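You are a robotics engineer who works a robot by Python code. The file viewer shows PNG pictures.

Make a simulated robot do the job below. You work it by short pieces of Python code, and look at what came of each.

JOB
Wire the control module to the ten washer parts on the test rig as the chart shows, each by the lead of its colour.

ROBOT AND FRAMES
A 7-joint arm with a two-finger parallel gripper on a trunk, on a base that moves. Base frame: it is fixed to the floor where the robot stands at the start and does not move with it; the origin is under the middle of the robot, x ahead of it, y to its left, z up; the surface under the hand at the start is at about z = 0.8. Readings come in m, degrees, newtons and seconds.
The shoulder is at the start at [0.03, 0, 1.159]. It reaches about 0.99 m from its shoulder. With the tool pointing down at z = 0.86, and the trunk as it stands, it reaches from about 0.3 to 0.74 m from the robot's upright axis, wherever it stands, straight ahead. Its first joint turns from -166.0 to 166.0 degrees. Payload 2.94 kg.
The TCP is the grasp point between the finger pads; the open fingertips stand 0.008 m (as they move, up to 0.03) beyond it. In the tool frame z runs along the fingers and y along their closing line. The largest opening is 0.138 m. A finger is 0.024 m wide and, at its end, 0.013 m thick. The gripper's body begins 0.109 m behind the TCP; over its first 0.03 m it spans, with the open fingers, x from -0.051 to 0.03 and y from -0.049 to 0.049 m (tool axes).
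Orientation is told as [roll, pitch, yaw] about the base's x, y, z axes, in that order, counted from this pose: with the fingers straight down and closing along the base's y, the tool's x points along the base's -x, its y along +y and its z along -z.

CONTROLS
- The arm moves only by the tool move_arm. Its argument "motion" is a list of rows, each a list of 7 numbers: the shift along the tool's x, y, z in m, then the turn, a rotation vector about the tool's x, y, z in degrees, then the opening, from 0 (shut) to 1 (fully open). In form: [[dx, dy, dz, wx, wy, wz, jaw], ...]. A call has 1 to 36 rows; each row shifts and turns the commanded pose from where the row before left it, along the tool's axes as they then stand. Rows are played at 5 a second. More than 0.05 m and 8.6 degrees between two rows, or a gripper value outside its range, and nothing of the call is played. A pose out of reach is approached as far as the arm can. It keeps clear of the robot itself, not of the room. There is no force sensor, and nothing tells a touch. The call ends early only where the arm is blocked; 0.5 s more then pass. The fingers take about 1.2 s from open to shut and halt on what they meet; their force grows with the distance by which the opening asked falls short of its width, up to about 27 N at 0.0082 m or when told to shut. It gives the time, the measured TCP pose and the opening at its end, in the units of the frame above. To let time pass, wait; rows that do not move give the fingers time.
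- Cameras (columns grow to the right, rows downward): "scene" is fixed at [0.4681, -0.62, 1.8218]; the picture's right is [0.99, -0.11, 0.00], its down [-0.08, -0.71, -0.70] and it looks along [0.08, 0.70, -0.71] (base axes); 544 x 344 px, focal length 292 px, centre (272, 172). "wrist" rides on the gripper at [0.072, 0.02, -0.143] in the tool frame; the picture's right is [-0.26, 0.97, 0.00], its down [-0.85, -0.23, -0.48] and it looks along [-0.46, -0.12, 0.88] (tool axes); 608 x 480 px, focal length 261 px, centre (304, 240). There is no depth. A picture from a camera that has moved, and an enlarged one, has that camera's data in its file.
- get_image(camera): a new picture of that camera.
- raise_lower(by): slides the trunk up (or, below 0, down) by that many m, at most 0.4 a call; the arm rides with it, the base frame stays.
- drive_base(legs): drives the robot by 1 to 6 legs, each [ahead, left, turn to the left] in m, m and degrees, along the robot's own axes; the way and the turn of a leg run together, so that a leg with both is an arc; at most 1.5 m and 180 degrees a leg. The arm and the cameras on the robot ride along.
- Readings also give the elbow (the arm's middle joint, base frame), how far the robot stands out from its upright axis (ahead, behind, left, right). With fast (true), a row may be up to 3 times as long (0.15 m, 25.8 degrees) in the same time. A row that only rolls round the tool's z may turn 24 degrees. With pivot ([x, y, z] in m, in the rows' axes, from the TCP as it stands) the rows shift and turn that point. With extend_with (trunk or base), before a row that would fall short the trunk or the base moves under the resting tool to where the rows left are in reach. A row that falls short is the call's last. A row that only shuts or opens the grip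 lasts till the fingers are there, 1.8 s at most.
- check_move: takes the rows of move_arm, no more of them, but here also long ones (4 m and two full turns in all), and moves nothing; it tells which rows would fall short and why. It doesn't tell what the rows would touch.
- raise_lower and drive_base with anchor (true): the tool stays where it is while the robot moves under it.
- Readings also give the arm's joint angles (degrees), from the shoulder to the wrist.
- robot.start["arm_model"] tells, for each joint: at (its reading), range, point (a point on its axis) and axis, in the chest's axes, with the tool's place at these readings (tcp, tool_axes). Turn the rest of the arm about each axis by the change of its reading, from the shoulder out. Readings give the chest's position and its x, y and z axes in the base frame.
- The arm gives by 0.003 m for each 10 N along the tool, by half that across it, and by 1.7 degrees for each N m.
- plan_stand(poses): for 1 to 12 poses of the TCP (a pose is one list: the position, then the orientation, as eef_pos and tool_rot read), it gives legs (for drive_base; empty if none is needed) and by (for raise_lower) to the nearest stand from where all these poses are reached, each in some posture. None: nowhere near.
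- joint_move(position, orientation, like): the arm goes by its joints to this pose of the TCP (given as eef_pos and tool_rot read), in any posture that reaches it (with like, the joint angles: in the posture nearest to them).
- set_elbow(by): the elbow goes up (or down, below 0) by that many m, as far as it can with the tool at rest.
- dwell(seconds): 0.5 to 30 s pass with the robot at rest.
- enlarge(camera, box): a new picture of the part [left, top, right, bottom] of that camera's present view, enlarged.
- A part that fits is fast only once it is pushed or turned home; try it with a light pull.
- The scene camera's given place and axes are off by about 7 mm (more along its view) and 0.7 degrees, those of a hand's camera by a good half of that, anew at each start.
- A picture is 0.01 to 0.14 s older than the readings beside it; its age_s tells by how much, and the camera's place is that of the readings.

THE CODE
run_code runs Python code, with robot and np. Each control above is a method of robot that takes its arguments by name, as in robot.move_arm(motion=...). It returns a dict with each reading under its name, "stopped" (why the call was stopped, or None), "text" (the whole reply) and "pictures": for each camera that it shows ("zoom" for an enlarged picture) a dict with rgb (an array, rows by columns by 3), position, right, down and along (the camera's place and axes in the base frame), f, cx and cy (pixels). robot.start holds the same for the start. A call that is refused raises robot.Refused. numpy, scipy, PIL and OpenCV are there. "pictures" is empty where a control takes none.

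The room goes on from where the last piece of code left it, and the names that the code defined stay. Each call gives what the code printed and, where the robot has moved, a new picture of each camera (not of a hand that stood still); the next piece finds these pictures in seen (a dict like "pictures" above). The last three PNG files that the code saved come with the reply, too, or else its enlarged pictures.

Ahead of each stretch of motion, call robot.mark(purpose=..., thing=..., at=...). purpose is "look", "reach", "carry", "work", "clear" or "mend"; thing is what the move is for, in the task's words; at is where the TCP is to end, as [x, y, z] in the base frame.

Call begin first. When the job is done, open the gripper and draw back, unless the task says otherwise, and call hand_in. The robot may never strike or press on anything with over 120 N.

Request:
begin()

```text
The code runs in /workdir/runs/start0.
time: 0.0
eef_pos: [0.3368, 0.1128, 1.4181]
tool_rot: [0.1, 0.0, 0.0]
opening: 0.1381
joint angles: [-16.2, -2.7, 3.5, 69.5, 0.2, 113.2, 19.8]
elbow: [0.0468, 0.0075, 1.5198]
trunk travel left (down, up): [-0.38, 0.074]
robot x, y, heading: [-0.0002, -0.0013, -0.0]
stands out: [0.387, 0.283, 0.283, 0.283]
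chest position: [0.0005, 0.0005, 1.1589]
chest axes: [[1.0, 0.0, 0.0], [0.0, 1.0, 0.0], [0.0, 0.0, 1.0]]
at 0 s; pictures: scene, wrist
```

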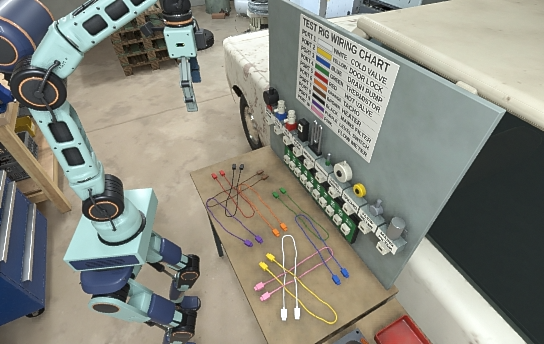

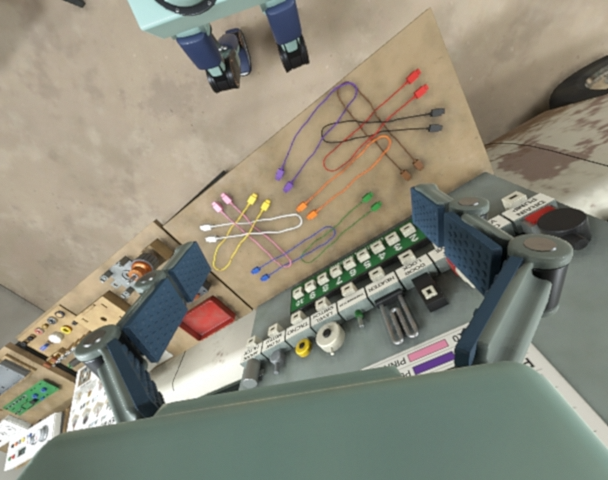

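```python
import json
from PIL import Image
print(robot.start.keys())
print(robot.start['arm_model'])
for k,v in robot.start['pictures'].items():
    print(k,{a:b for a,b in v.items() if a!='rgb'})
r=robot.enlarge(camera='scene',box=[280,5,410,175])
print(r['text'])
r=robot.enlarge(camera='scene',box=[255,80,345,200])
r=robot.enlarge(camera='scene',box=[310,160,420,270])
```

```text
dict_keys(['stopped', 'text', 'time', 'eef_pos', 'tool_rot', 'opening', 'joint angles', 'elbow', 'trunk travel left (down, up)', 'robot x, y, heading', 'stands out', 'chest position', 'chest axes', 'pictures', 'arm_model'])
{'at': [-16.24, -2.7, 3.45, 69.51, 0.17, 113.18, 19.76], 'range': [[-164.0, 164.0], [-84.0, 118.0], [-147.0, 147.0], [2.0, 147.0], [-164.0, 164.0], [-115.0, 115.0], [-172.0, 172.0]], 'point': [[0.03, 0.0, -0.14], [0.03, 0.0, 0.0], [0.0251, -0.0014, 0.1079], [0.0459, 0.0068, 0.3612], [0.1301, 0.0371, 0.4367], [0.336, 0.1111, 0.5304], [0.336, 0.1111, 0.4604]], 'axis': [[0.0, 0.0, -1.0], [-0.2796, 0.9601, 0.0], [-0.0452, -0.0132, 0.9989], [-0.3368, 0.9416, -0.0028], [0.8652, 0.3107, 0.3937], [-0.338, 0.9412, -0.0001], [0.0001, 0.0, -1.0]], 'slides': [False, False, False, False, False, False, False], 'tcp': [0.336, 0.1111, 0.2584], 'tool_axes': [[-1.0, 0.0001, -0.0001], [0.0001, 1.0, 0.0], [0.0001, 0.0, -1.0]]}
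scene {'position': array([ 0.4681, -0.62  ,  1.8218]), 'right': array([ 0.9935, -0.1138,  0.    ]), 'down': array([-0.081 , -0.7071, -0.7025]), 'along': array([ 0.0799,  0.6979, -0.7117]), 'f': 291.8, 'cx': 272.0, 'cy': 172.0, 'age_s': 0.089}
wrist {'position': array([0.2634, 0.1305, 1.5606]), 'right': array([2.606e-01, 9.655e-01, 9.000e-04]), 'down': array([ 0.8486, -0.2296,  0.4766]), 'along': array([ 0.4604, -0.1234, -0.8791]), 'f': 260.9, 'cx': 304.0, 'cy': 240.0, 'age_s': 0.021}
2.02 times; it has an f, cx and cy of its own
at 0 s; pictures: 002_zoom.png, 003_zoom.png, 004_zoom.png
```

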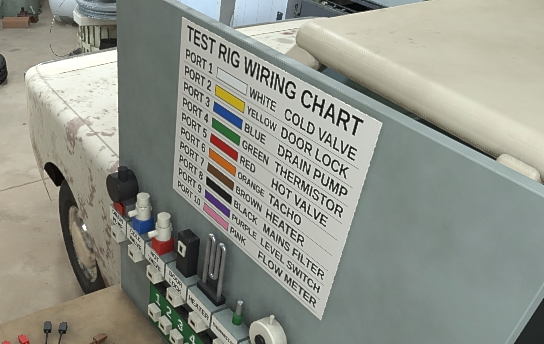

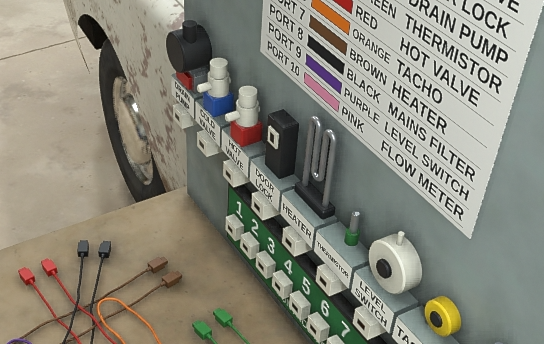

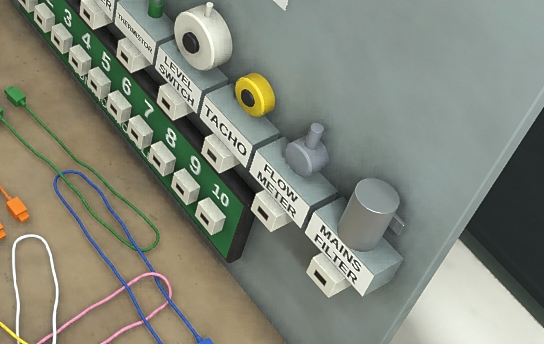

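```python
r=robot.enlarge(camera='scene',box=[290,20,400,100])
r=robot.enlarge(camera='scene',box=[290,85,400,165])
r=robot.enlarge(camera='scene',box=[190,150,330,250])
```

```text
at 0 s; pictures: 005_zoom.png, 006_zoom.png, 007_zoom.png
```

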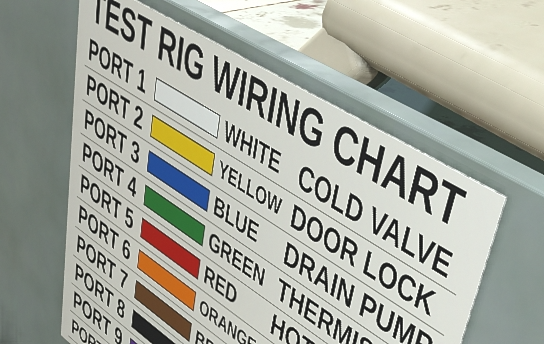

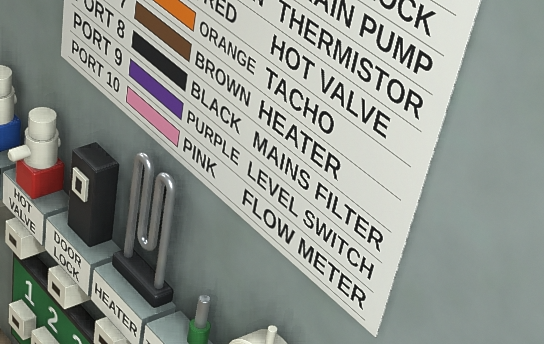

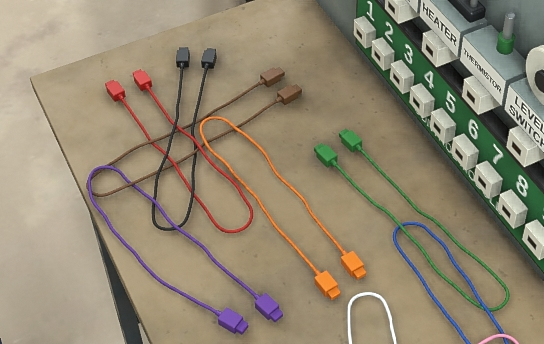

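```python
r=robot.enlarge(camera='scene',box=[230,225,380,335])
r=robot.enlarge(camera='wrist',box=[260,50,460,230])
r=robot.enlarge(camera='wrist',box=[190,170,390,330])
```

```text
at 0 s; pictures: 008_zoom.png, 009_zoom.png, 010_zoom.png
```

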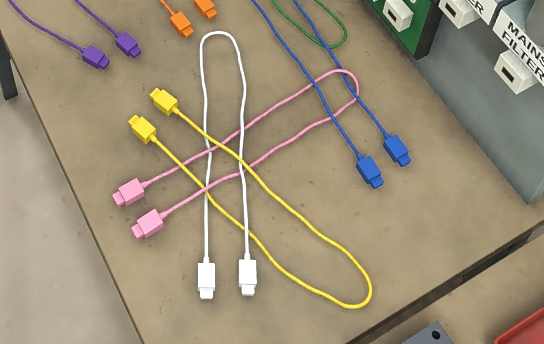

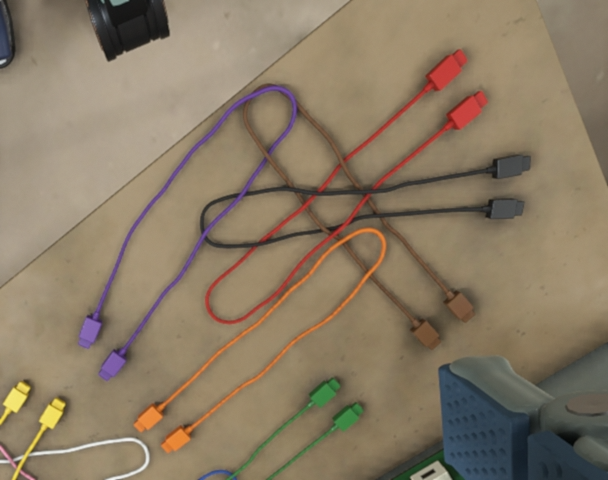

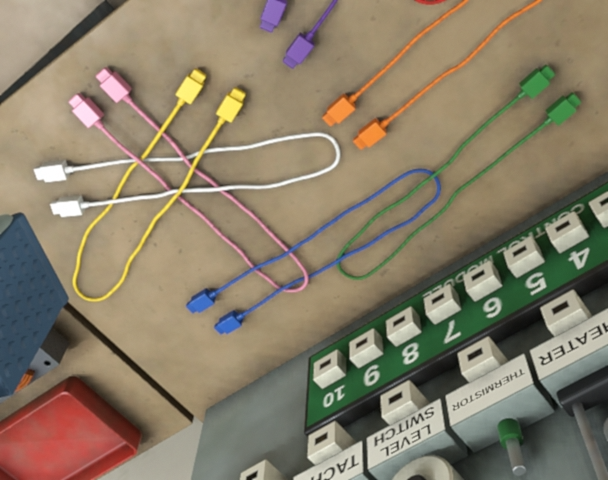

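```python
r=robot.enlarge(camera='scene',box=[245,275,315,325])
r=robot.enlarge(camera='scene',box=[320,205,400,260])
r=robot.enlarge(camera='wrist',box=[280,240,380,320])
```

```text
at 0 s; pictures: 011_zoom.png, 012_zoom.png, 013_zoom.png
```

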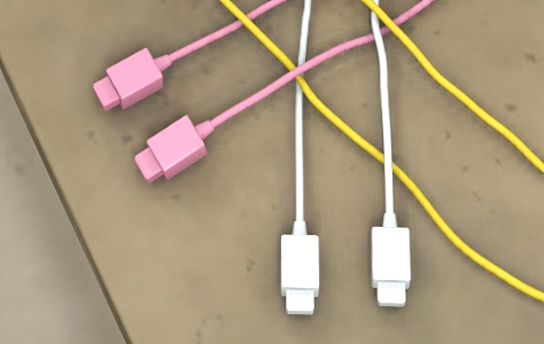

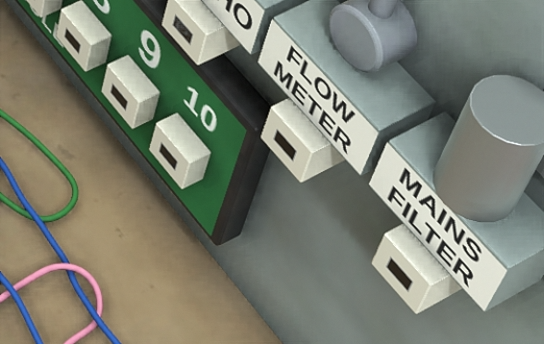

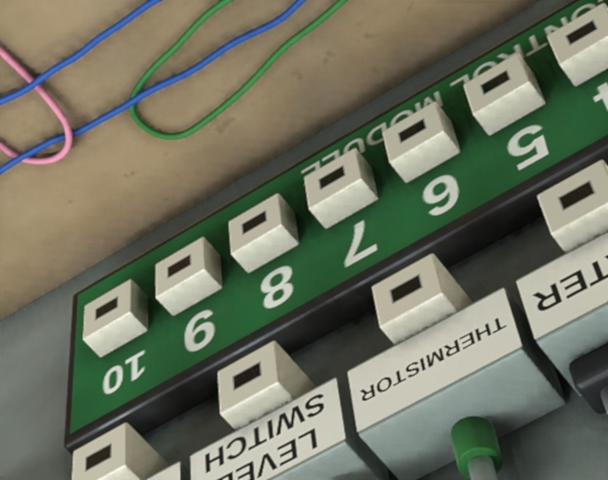

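```python
import cv2, os, pickle
from scipy.spatial.transform import Rotation as Rot
from scipy.optimize import least_squares
print(os.getcwd(), os.listdir('.'))
def ray(p,u,v):
    d=p['along']+p['right']*(u-p['cx'])/p['f']+p['down']*(v-p['cy'])/p['f']
    return d/np.linalg.norm(d)
def proj(p,X):
    X=np.asarray(X,float)-p['position']
    z=X@p['along']
    return np.stack([p['cx']+p['f']*(X@p['right'])/z, p['cy']+p['f']*(X@p['down'])/z],-1)
def tri(obs):
    A=np.zeros((3,3));b=np.zeros(3)
    for p,u,v in obs:
        d=ray(p,u,v);M=np.eye(3)-np.outer(d,d);A+=M;b+=M@p['position']
    X=np.linalg.solve(A,b)
    e=[np.linalg.norm(np.cross(X-p['position'],ray(p,u,v))) for p,u,v in obs]
    return X,np.array(e)
def onz(p,u,v,z):
    d=ray(p,u,v);return p['position']+d*(z-p['position'][2])/d[2]
def zoom(cam,box):
    return robot.enlarge(camera=cam,box=[float(x) for x in box])['pictures']['zoom']
z=zoom('scene',[245,275,315,325]); print({a:b for a,b in z.items() if a!='rgb'}, z['rgb'].shape)
z=zoom('wrist',[280,240,380,320]); print({a:b for a,b in z.items() if a!='rgb'}, z['rgb'].shape)
z=zoom('scene',[150,10,220,120])
```

```text
/workdir/runs/start0 ['now.json', '.link', '.new', '.mark', '.shown', 'printed.txt', 'pics']
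{'position': array([ 0.4681, -0.62  ,  1.8218]), 'right': array([ 0.9935, -0.1138,  0.    ]), 'down': array([-0.081 , -0.7071, -0.7025]), 'along': array([ 0.0799,  0.6979, -0.7117]), 'f': 2007.5, 'cx': 217.0, 'cy': -708.6, 'age_s': 0.089} (344, 544, 3)
{'position': array([0.2634, 0.1305, 1.5606]), 'right': array([2.606e-01, 9.655e-01, 9.000e-04]), 'down': array([ 0.8486, -0.2296,  0.4766]), 'along': array([ 0.4604, -0.1234, -0.8791]), 'f': 1565.5, 'cx': 148.0, 'cy': 0.0, 'age_s': 0.021} (480, 608, 3)
at 0 s; pictures: 014_zoom.png, 015_zoom.png, 016_zoom.png
```

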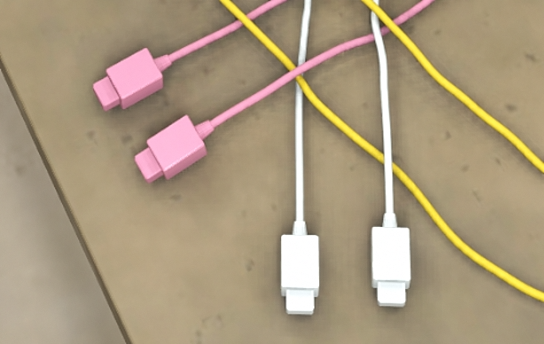

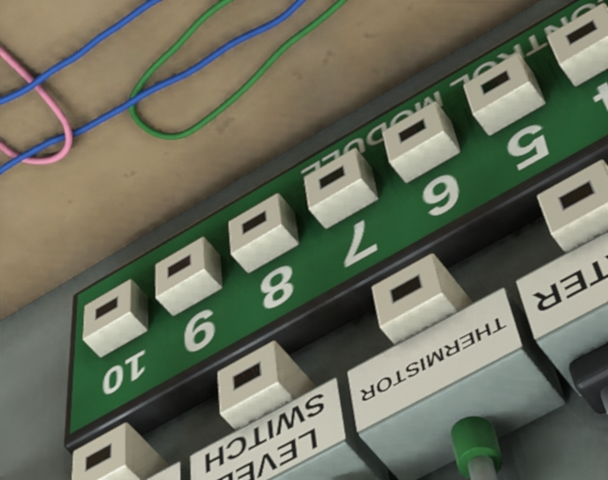

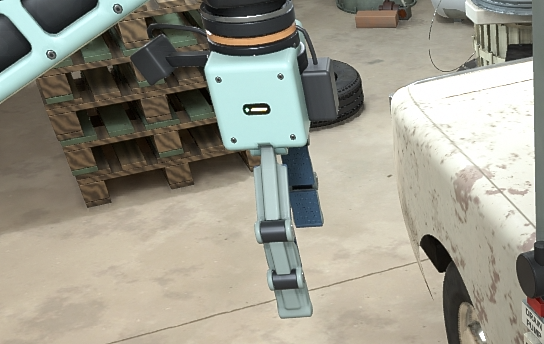

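```python
import time
SZ={'scene':(544,344),'wrist':(608,480)}
def mosaic(cam,box,k=6):
    W,H=SZ[cam]
    base=robot.get_image(camera=cam)['pictures'][cam]
    l,t,r,b=box
    out=np.zeros((int((b-t)*k),int((r-l)*k),3),np.uint8)
    tw,th=W/k,H/k
    nx=int(np.ceil((r-l)/(tw-4)));ny=int(np.ceil((b-t)/(th-4)))
    xs=np.linspace(l,max(l,r-tw),nx) if nx>1 else [l]
    ys=np.linspace(t,max(t,b-th),ny) if ny>1 else [t]
    P=dict(base);P['f']=base['f']*k;P['cx']=(base['cx']-l)*k;P['cy']=(base['cy']-t)*k
    for y in ys:
        for x in xs:
            x=min(x,W-tw);y=min(y,H-th)
            z=zoom(cam,[x,y,x+tw,y+th])
            s=P['f']/z['f']
            # continuous coords: pixel i covers [i,i+1)
            M=np.array([[s,0,P['cx']-z['cx']*s+0.5*s-0.5],[0,s,P['cy']-z['cy']*s+0.5*s-0.5]])
            w=cv2.warpAffine(z['rgb'],M,(out.shape[1],out.shape[0]),flags=cv2.INTER_CUBIC,borderMode=cv2.BORDER_REPLICATE)
            m=cv2.warpAffine(np.ones(z['rgb'].shape[:2],np.uint8),M,(out.shape[1],out.shape[0]),flags=cv2.INTER_NEAREST)>0
            out[m]=w[m]
    P['rgb']=out
    return P
t0=time.time()
S0=mosaic('scene',[180,90,420,340])
W0=mosaic('wrist',[190,0,560,400])
print(time.time()-t0, S0['rgb'].shape,W0['rgb'].shape)
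Image.fromarray(S0['rgb']).save('S0.png');Image.fromarray(W0['rgb']).save('W0.png')
print(open('now.json').read()[:500])
```

```text
28.382906675338745 (1500, 1440, 3) (2400, 2220, 3)
{"scene": "pics/001_scene", "wrist": "pics/001_wrist"}
at 0 s; pictures: S0.png
```

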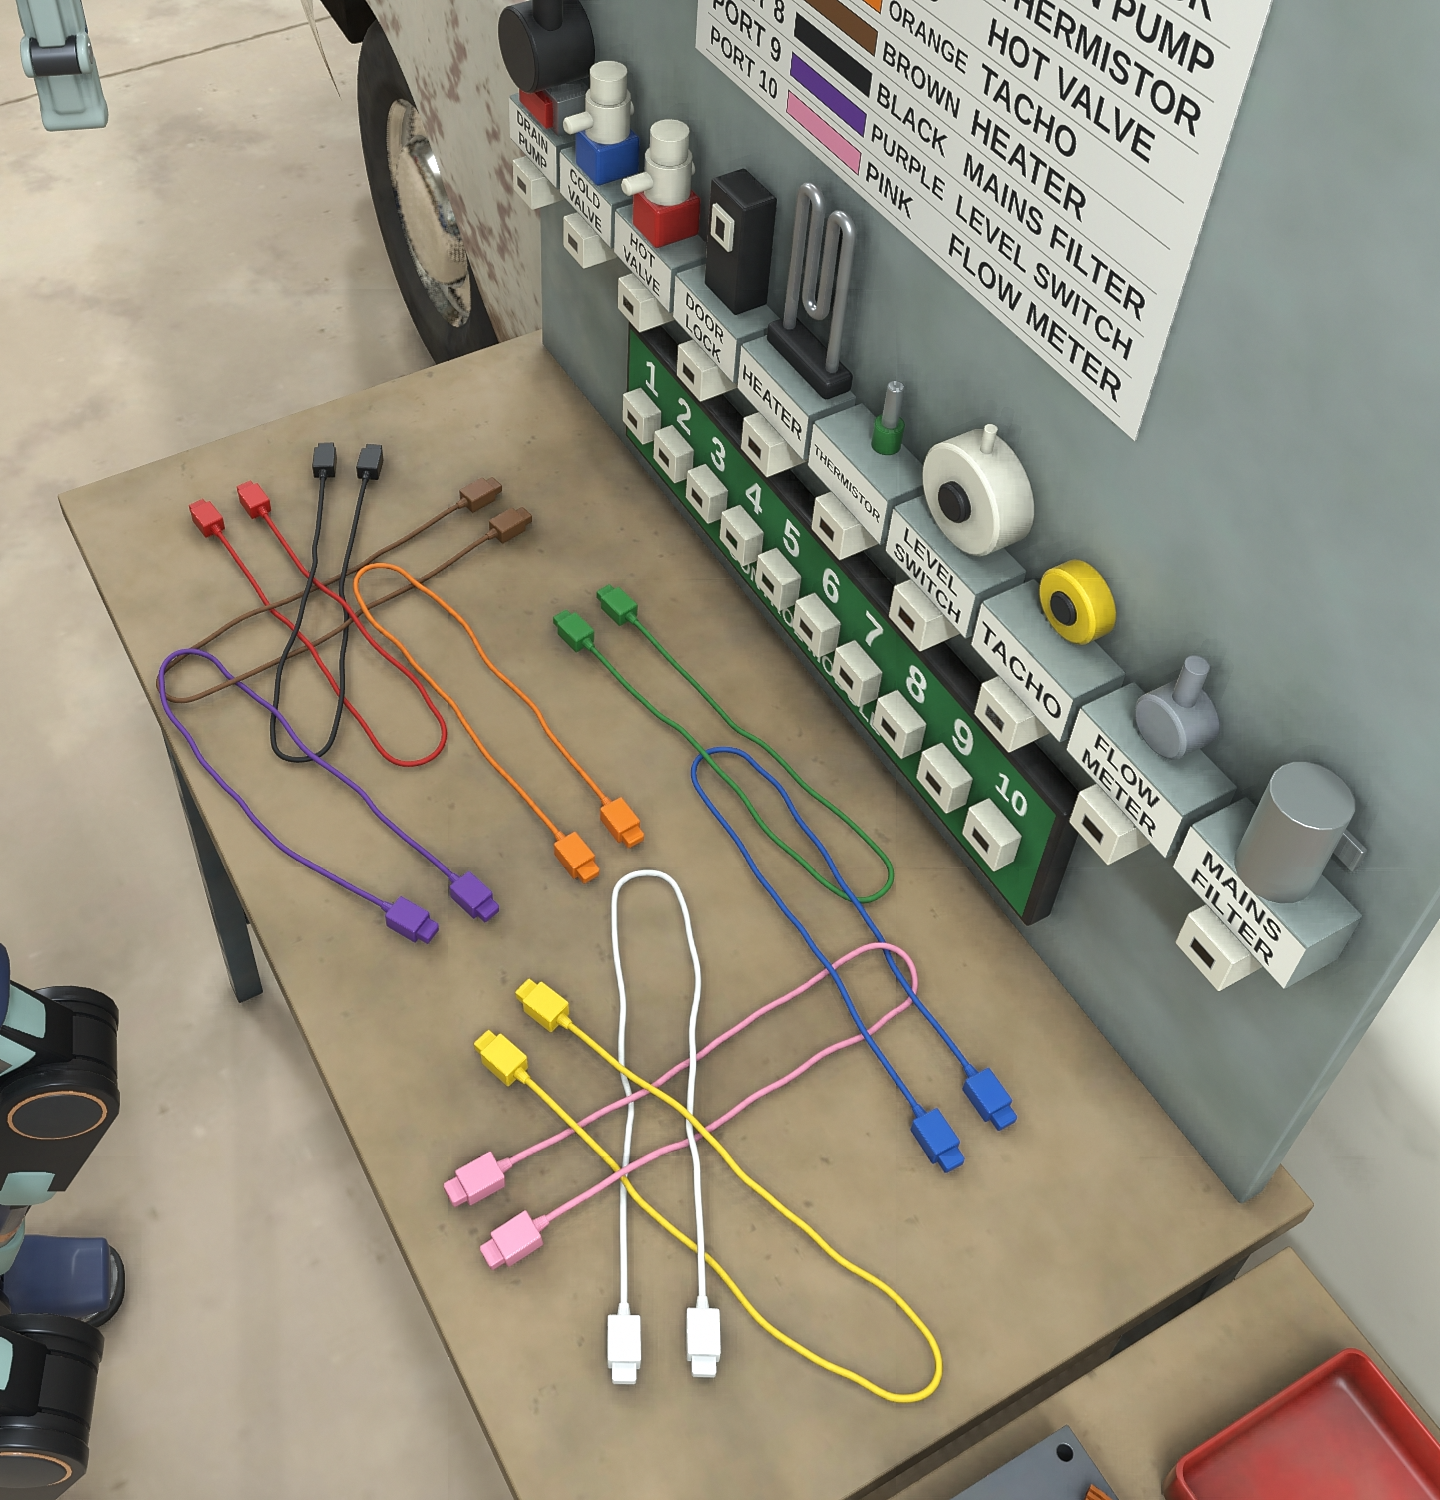

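```python
Image.fromarray(W0['rgb'][0:1300,400:1900]).save('a.png')
Image.fromarray(W0['rgb'][1000:2400,0:1400]).save('b.png')
Image.fromarray(W0['rgb'][1000:2000,1000:2220]).save('c.png')
```

```text
at 0 s; pictures: a.png, b.png, c.png
```

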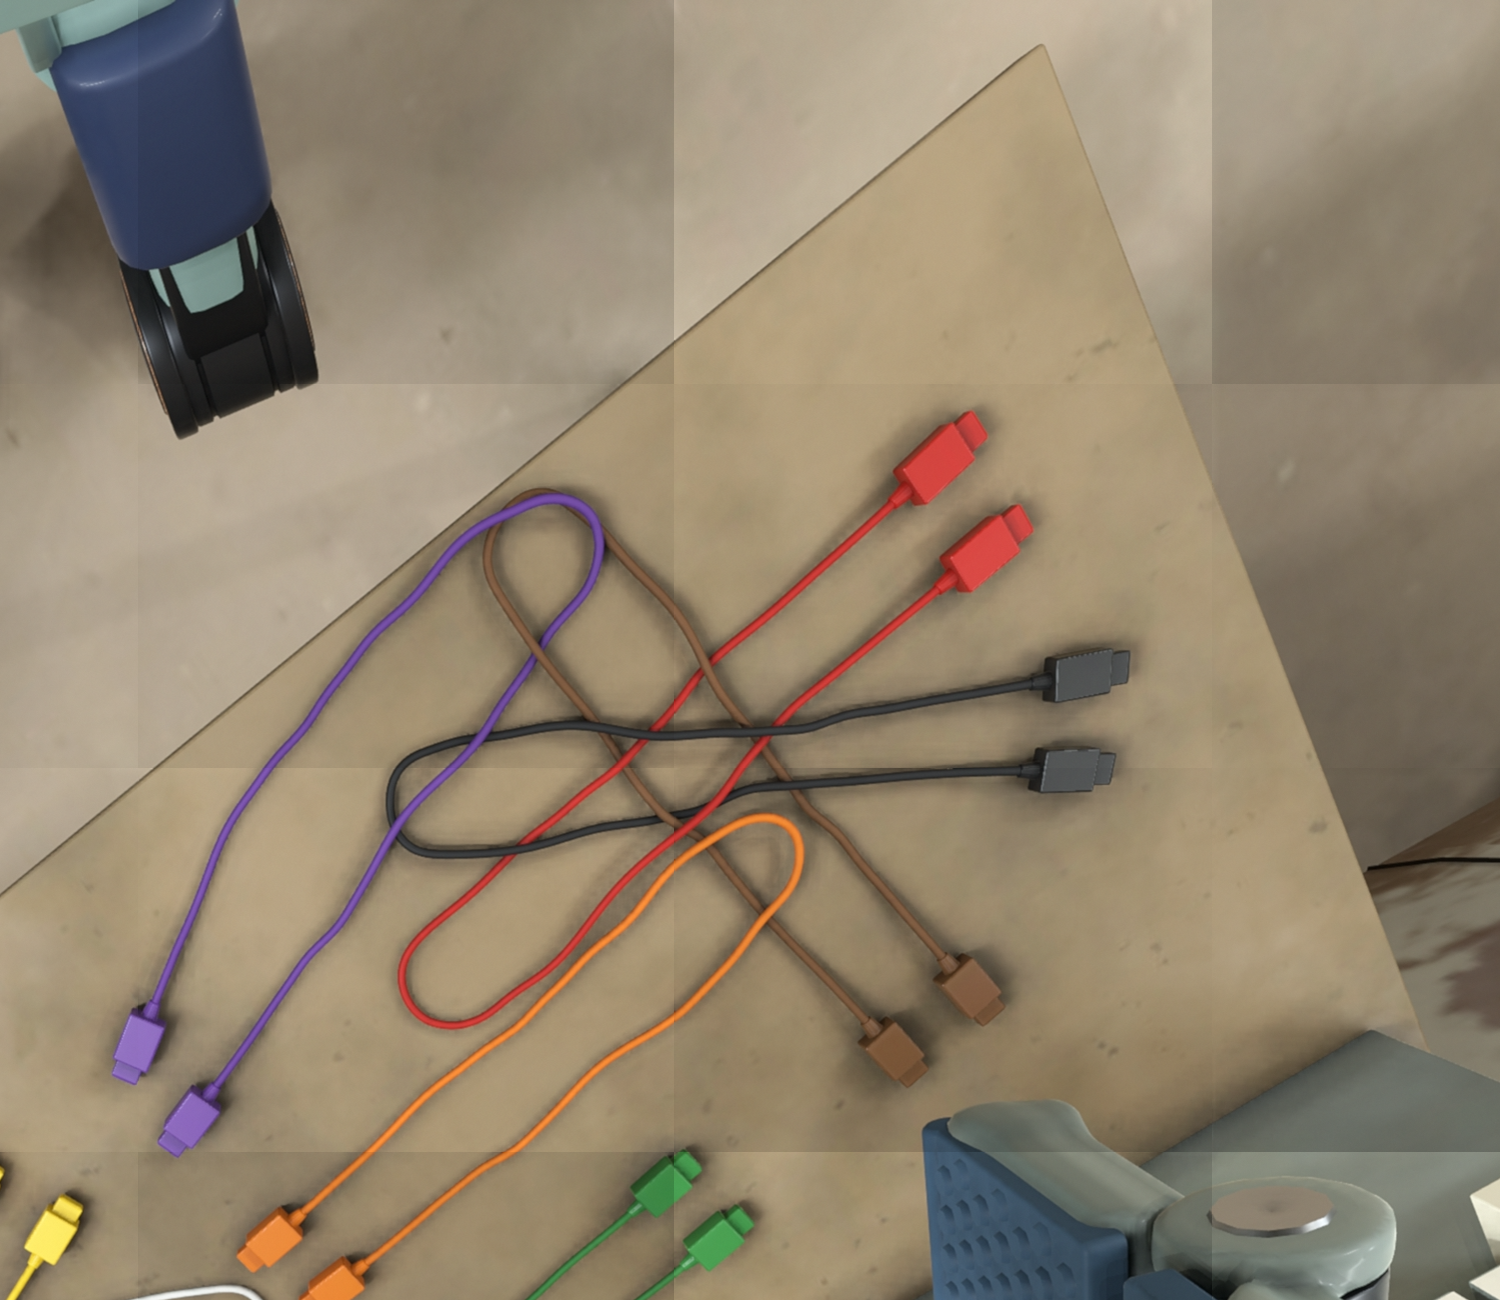

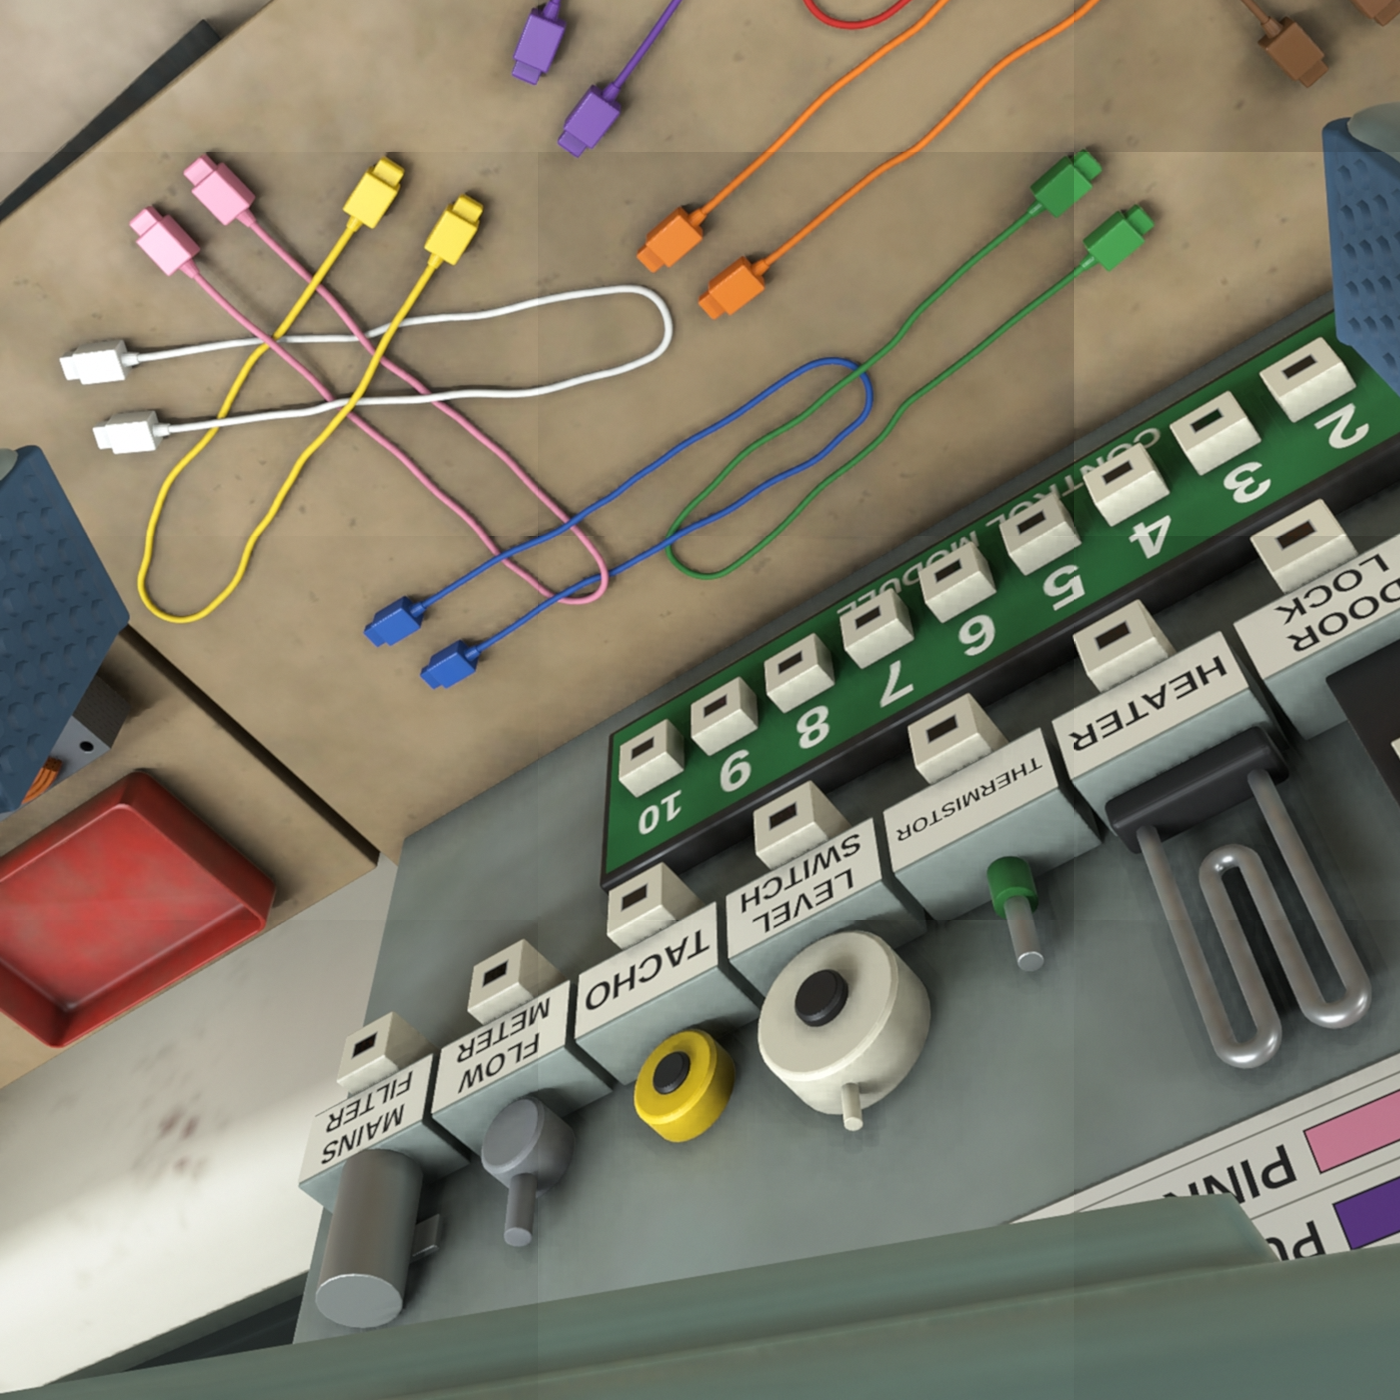

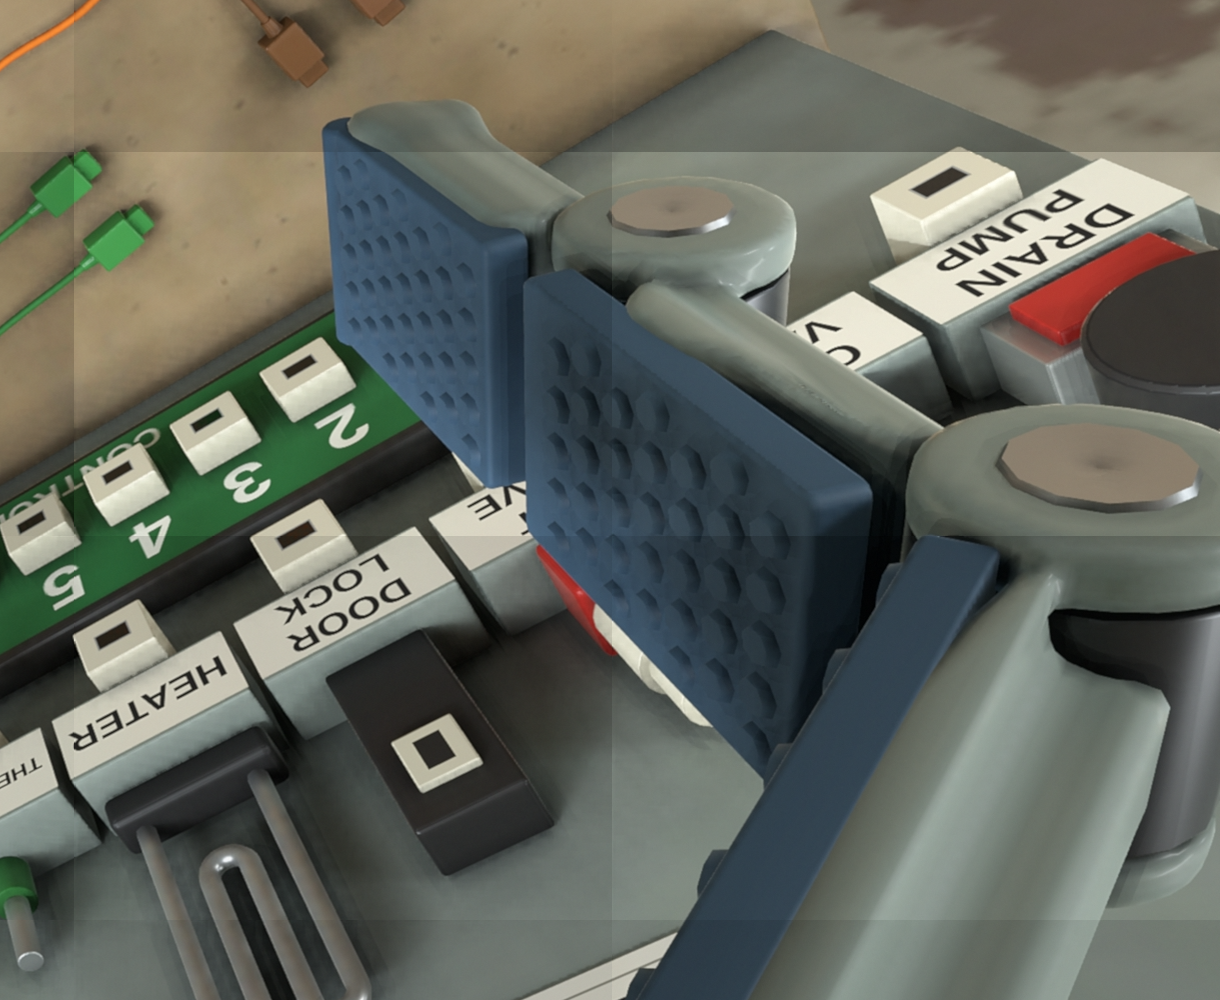

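```python
def darkc(P,u,v,r=22,show=False):
    u=int(round(u));v=int(round(v))
    g=P['rgb'][v-r:v+r+1,u-r:u+r+1].astype(float).mean(2)
    c=g[r-1:r+2,r-1:r+2].mean()
    hi=np.percentile(g,75)
    th=(c+hi)/2
    n,lab=cv2.connectedComponents((g<th).astype(np.uint8),connectivity=4)
    m=lab==lab[r,r]
    ys,xs=np.nonzero(m)
    return np.array([xs.mean()+u-r+0.5,ys.mean()+v-r+0.5]),m.sum()
sM={1:(631,418),2:(662,458),3:(695,498),4:(729,540),5:(766,583),6:(804,630),7:(845,678),8:(887,728),9:(932,780),10:(981,837)}
wM={2:(1301,1368),3:(1209,1420),4:(1119,1472),5:(1032,1521),6:(949,1570),7:(868,1617),8:(790,1662),9:(715,1706),10:(642,1748)}
PN=['DRAIN PUMP','COLD VALVE','HOT VALVE','DOOR LOCK','HEATER','THERMISTOR','LEVEL SWITCH','TACHO','FLOW METER','MAINS FILTER']
sP={1:(521,185),2:(573,243),3:(628,306),4:(688,373),5:(753,447),6:(825,528),7:(905,615),8:(993,715),9:(1093,825),10:(1203,950)}
wP={1:(1941,1182),4:(1295,1535),5:(1113,1635),6:(944,1728),7:(785,1816),8:(635,1897),9:(495,1975),10:(364,2047)}
obsS={};obsW={}
for nm,d,P,o in (('M',sM,S0,obsS),('P',sP,S0,obsS),('M',wM,W0,obsW),('P',wP,W0,obsW)):
    for k,(u,v) in d.items():
        c,n=darkc(P,u,v,r=35 if P is W0 else 20);o[nm+str(k)]=c
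        #print(nm,k,c,n)
np.set_printoptions(precision=4,suppress=True,linewidth=150)
X0={}
for k in obsW:
    X,e=tri([(S0,*obsS[k]),(W0,*obsW[k])]);X0[k]=X
    print(k,X,e, obsS[k].round(1),obsW[k].round(1))
# plugs (top face centres)
pl={'red1':((207,514),(1335,462)),'red2':((253,495),(1380,549)),'black1':((323,457),(1484,672)),'black2':((370,459),(1470,768)),
'brown1':((480,491),(1368,987)),'brown2':((510,521),(1293,1053)),'green1':((574,628),(1063,1186)),'green2':((617,601),(1116,1240)),
'orange1':((575,852),(671,1237)),'orange2':((620,817),(733,1286)),'purple1':((408,915),(539,1042)),'purple2':((471,890),(590,1117)),
'yellow1':((502,1055),(371,1198)),'yellow2':((545,1002),(451,1236)),'pink1':((480,1175),(222,1196)),'pink2':((516,1234),(168,1248)),
'white1':((624,1337),(98,1364)),'white2':((703,1330),(131,1435)),'blue1':((935,1135),(392,1622)),'blue2':((989,1094),(448,1665))}
for k,(a,b) in pl.items():
    X,e=tri([(S0,*a),(W0,*b)]);X0[k]=X;print(k,X,e)
for k,(a,b) in {'tc':((58,496),(1442,45)),'board_l':((543,343),(1772,1030)),'board_r':((1242,1202),(404,1838))}.items():
    X,e=tri([(S0,*a),(W0,*b)]);X0[k]=X;print(k,X,e)
```

```text
M2 [0.6636 0.3347 0.8742] [0.0016 0.0016] [664.  457.9] [1299.4 1366.7]
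M3 [0.6811 0.2877 0.8756] [0.0018 0.0018] [697.  497.7] [1206.7 1420.6]
M4 [0.6986 0.241  0.8767] [0.002 0.002] [731.6 539.4] [1117.4 1472.5]
M5 [0.7162 0.1944 0.8776] [0.0023 0.0023] [768.  583.3] [1031.2 1522.5]
M6 [0.7338 0.148  0.8784] [0.0024 0.0024] [806.2 629.4] [ 948.2 1570.8]
M7 [0.7514 0.1017 0.8792] [0.0026 0.0026] [846.4 677.9] [ 867.8 1617.5]
M8 [0.7691 0.0555 0.8796] [0.0028 0.0028] [888.7 729.1] [ 790.4 1662.5]
M9 [0.7868 0.0092 0.8802] [0.0029 0.0029] [933.4 783.1] [ 715.1 1706.2]
M10 [ 0.8045 -0.0369  0.8805] [0.0031 0.0031] [980.6 840.2] [ 642.5 1748.2]
P1 [0.5761 0.5373 0.9954] [0.0002 0.0002] [521.5 184.9] [1939.7 1182.1]
P4 [0.6683 0.2889 1.0015] [0.001 0.001] [688.5 373.5] [1295.7 1535. ]
P5 [0.6992 0.2076 1.0028] [0.0014 0.0014] [754.6 447.9] [1112.6 1635.5]
P6 [0.7299 0.1265 1.004 ] [0.0018 0.0018] [826.8 529.4] [ 942.  1728.9]
P7 [0.7607 0.0458 1.005 ] [0.0022 0.0022] [906.4 619.3] [ 783. 1816.]
P8 [ 0.7915 -0.0347  1.0058] [0.0025 0.0025] [994.5 718.5] [ 634.3 1897.4]
P9 [ 0.8226 -0.1152  1.0063] [0.0028 0.0028] [1092.6  829.3] [ 495.2 1973.7]
P10 [ 0.8537 -0.1955  1.0066] [0.0031 0.0031] [1202.5  953.2] [ 364.6 2045.2]
red1 [0.2936 0.4146 0.772 ] [0.0045 0.0045]
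red2 [0.3316 0.4313 0.7729] [0.0046 0.0046]
black1 [0.3924 0.4755 0.7686] [0.003 0.003]
black2 [0.4324 0.4685 0.7683] [0.0032 0.0032]
brown1 [0.5226 0.416  0.7706] [0.0038 0.0038]
brown2 [0.5446 0.3762 0.7733] [0.0032 0.0032]
green1 [0.5828 0.2528 0.7768] [0.0031 0.0031]
green2 [0.6197 0.2755 0.7777] [0.0032 0.0032]
orange1 [0.5566 0.0476 0.7807] [0.0046 0.0046]
orange2 [0.592  0.0724 0.781 ] [0.0043 0.0043]
purple1 [0.4391 0.0114 0.7817] [0.0041 0.0041]
purple2 [0.4825 0.0251 0.7823] [0.0045 0.0045]
yellow1 [ 0.4928 -0.0974  0.7845] [0.0037 0.0037]
yellow2 [ 0.5238 -0.0641  0.7842] [0.0038 0.0038]
pink1 [ 0.4721 -0.172   0.7837] [0.0041 0.0041]
pink2 [ 0.4904 -0.2102  0.7859] [0.0037 0.0037]
white1 [ 0.5441 -0.2749  0.7863] [0.0047 0.0047]
white2 [ 0.5892 -0.2762  0.7863] [0.0044 0.0044]
blue1 [ 0.7499 -0.18    0.7836] [0.0047 0.0047]
blue2 [ 0.7901 -0.1581  0.7828] [0.0052 0.0052]
tc [0.1625 0.4724 0.751 ] [0.0046 0.0046]
board_l [0.6006 0.6185 0.7565] [0.0012 0.0012]
board_r [ 0.9245 -0.2373  0.7724] [0.0054 0.0054]
at 0 s; pictures: none, as the robot has not moved
```

```python
def crop(P,box,k=3,name=None):
    l,t,r,b=[int(x) for x in box]
    im=cv2.resize(P['rgb'][t:b,l:r],None,fx=k,fy=k,interpolation=cv2.INTER_CUBIC)
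    if name: Image.fromarray(im).save(name)
    return im
a=crop(S0,(540,1020,760,1280),4);b=crop(W0,(190,1230,480,1490),4)
Image.fromarray(np.hstack([a,b])).save('a.png')
a=crop(S0,(670,720,950,1070),3);b=crop(W0,(470,1320,900,1670),3)
Image.fromarray(np.hstack([a,b])).save('b.png')
a=crop(S0,(140,530,460,790),3);b=crop(W0,(770,470,1240,950),3)
a=cv2.resize(a,(int(a.shape[1]*1.3),int(a.shape[0]*1.3)),interpolation=cv2.INTER_CUBIC);b=cv2.resize(b,(int(b.shape[1]*a.shape[0]/b.shape[0]),a.shape[0]),interpolation=cv2.INTER_AREA)
Image.fromarray(np.hstack([a,b])).save('c.png')
```

```text
at 0 s; pictures: none, as the robot has not moved
```

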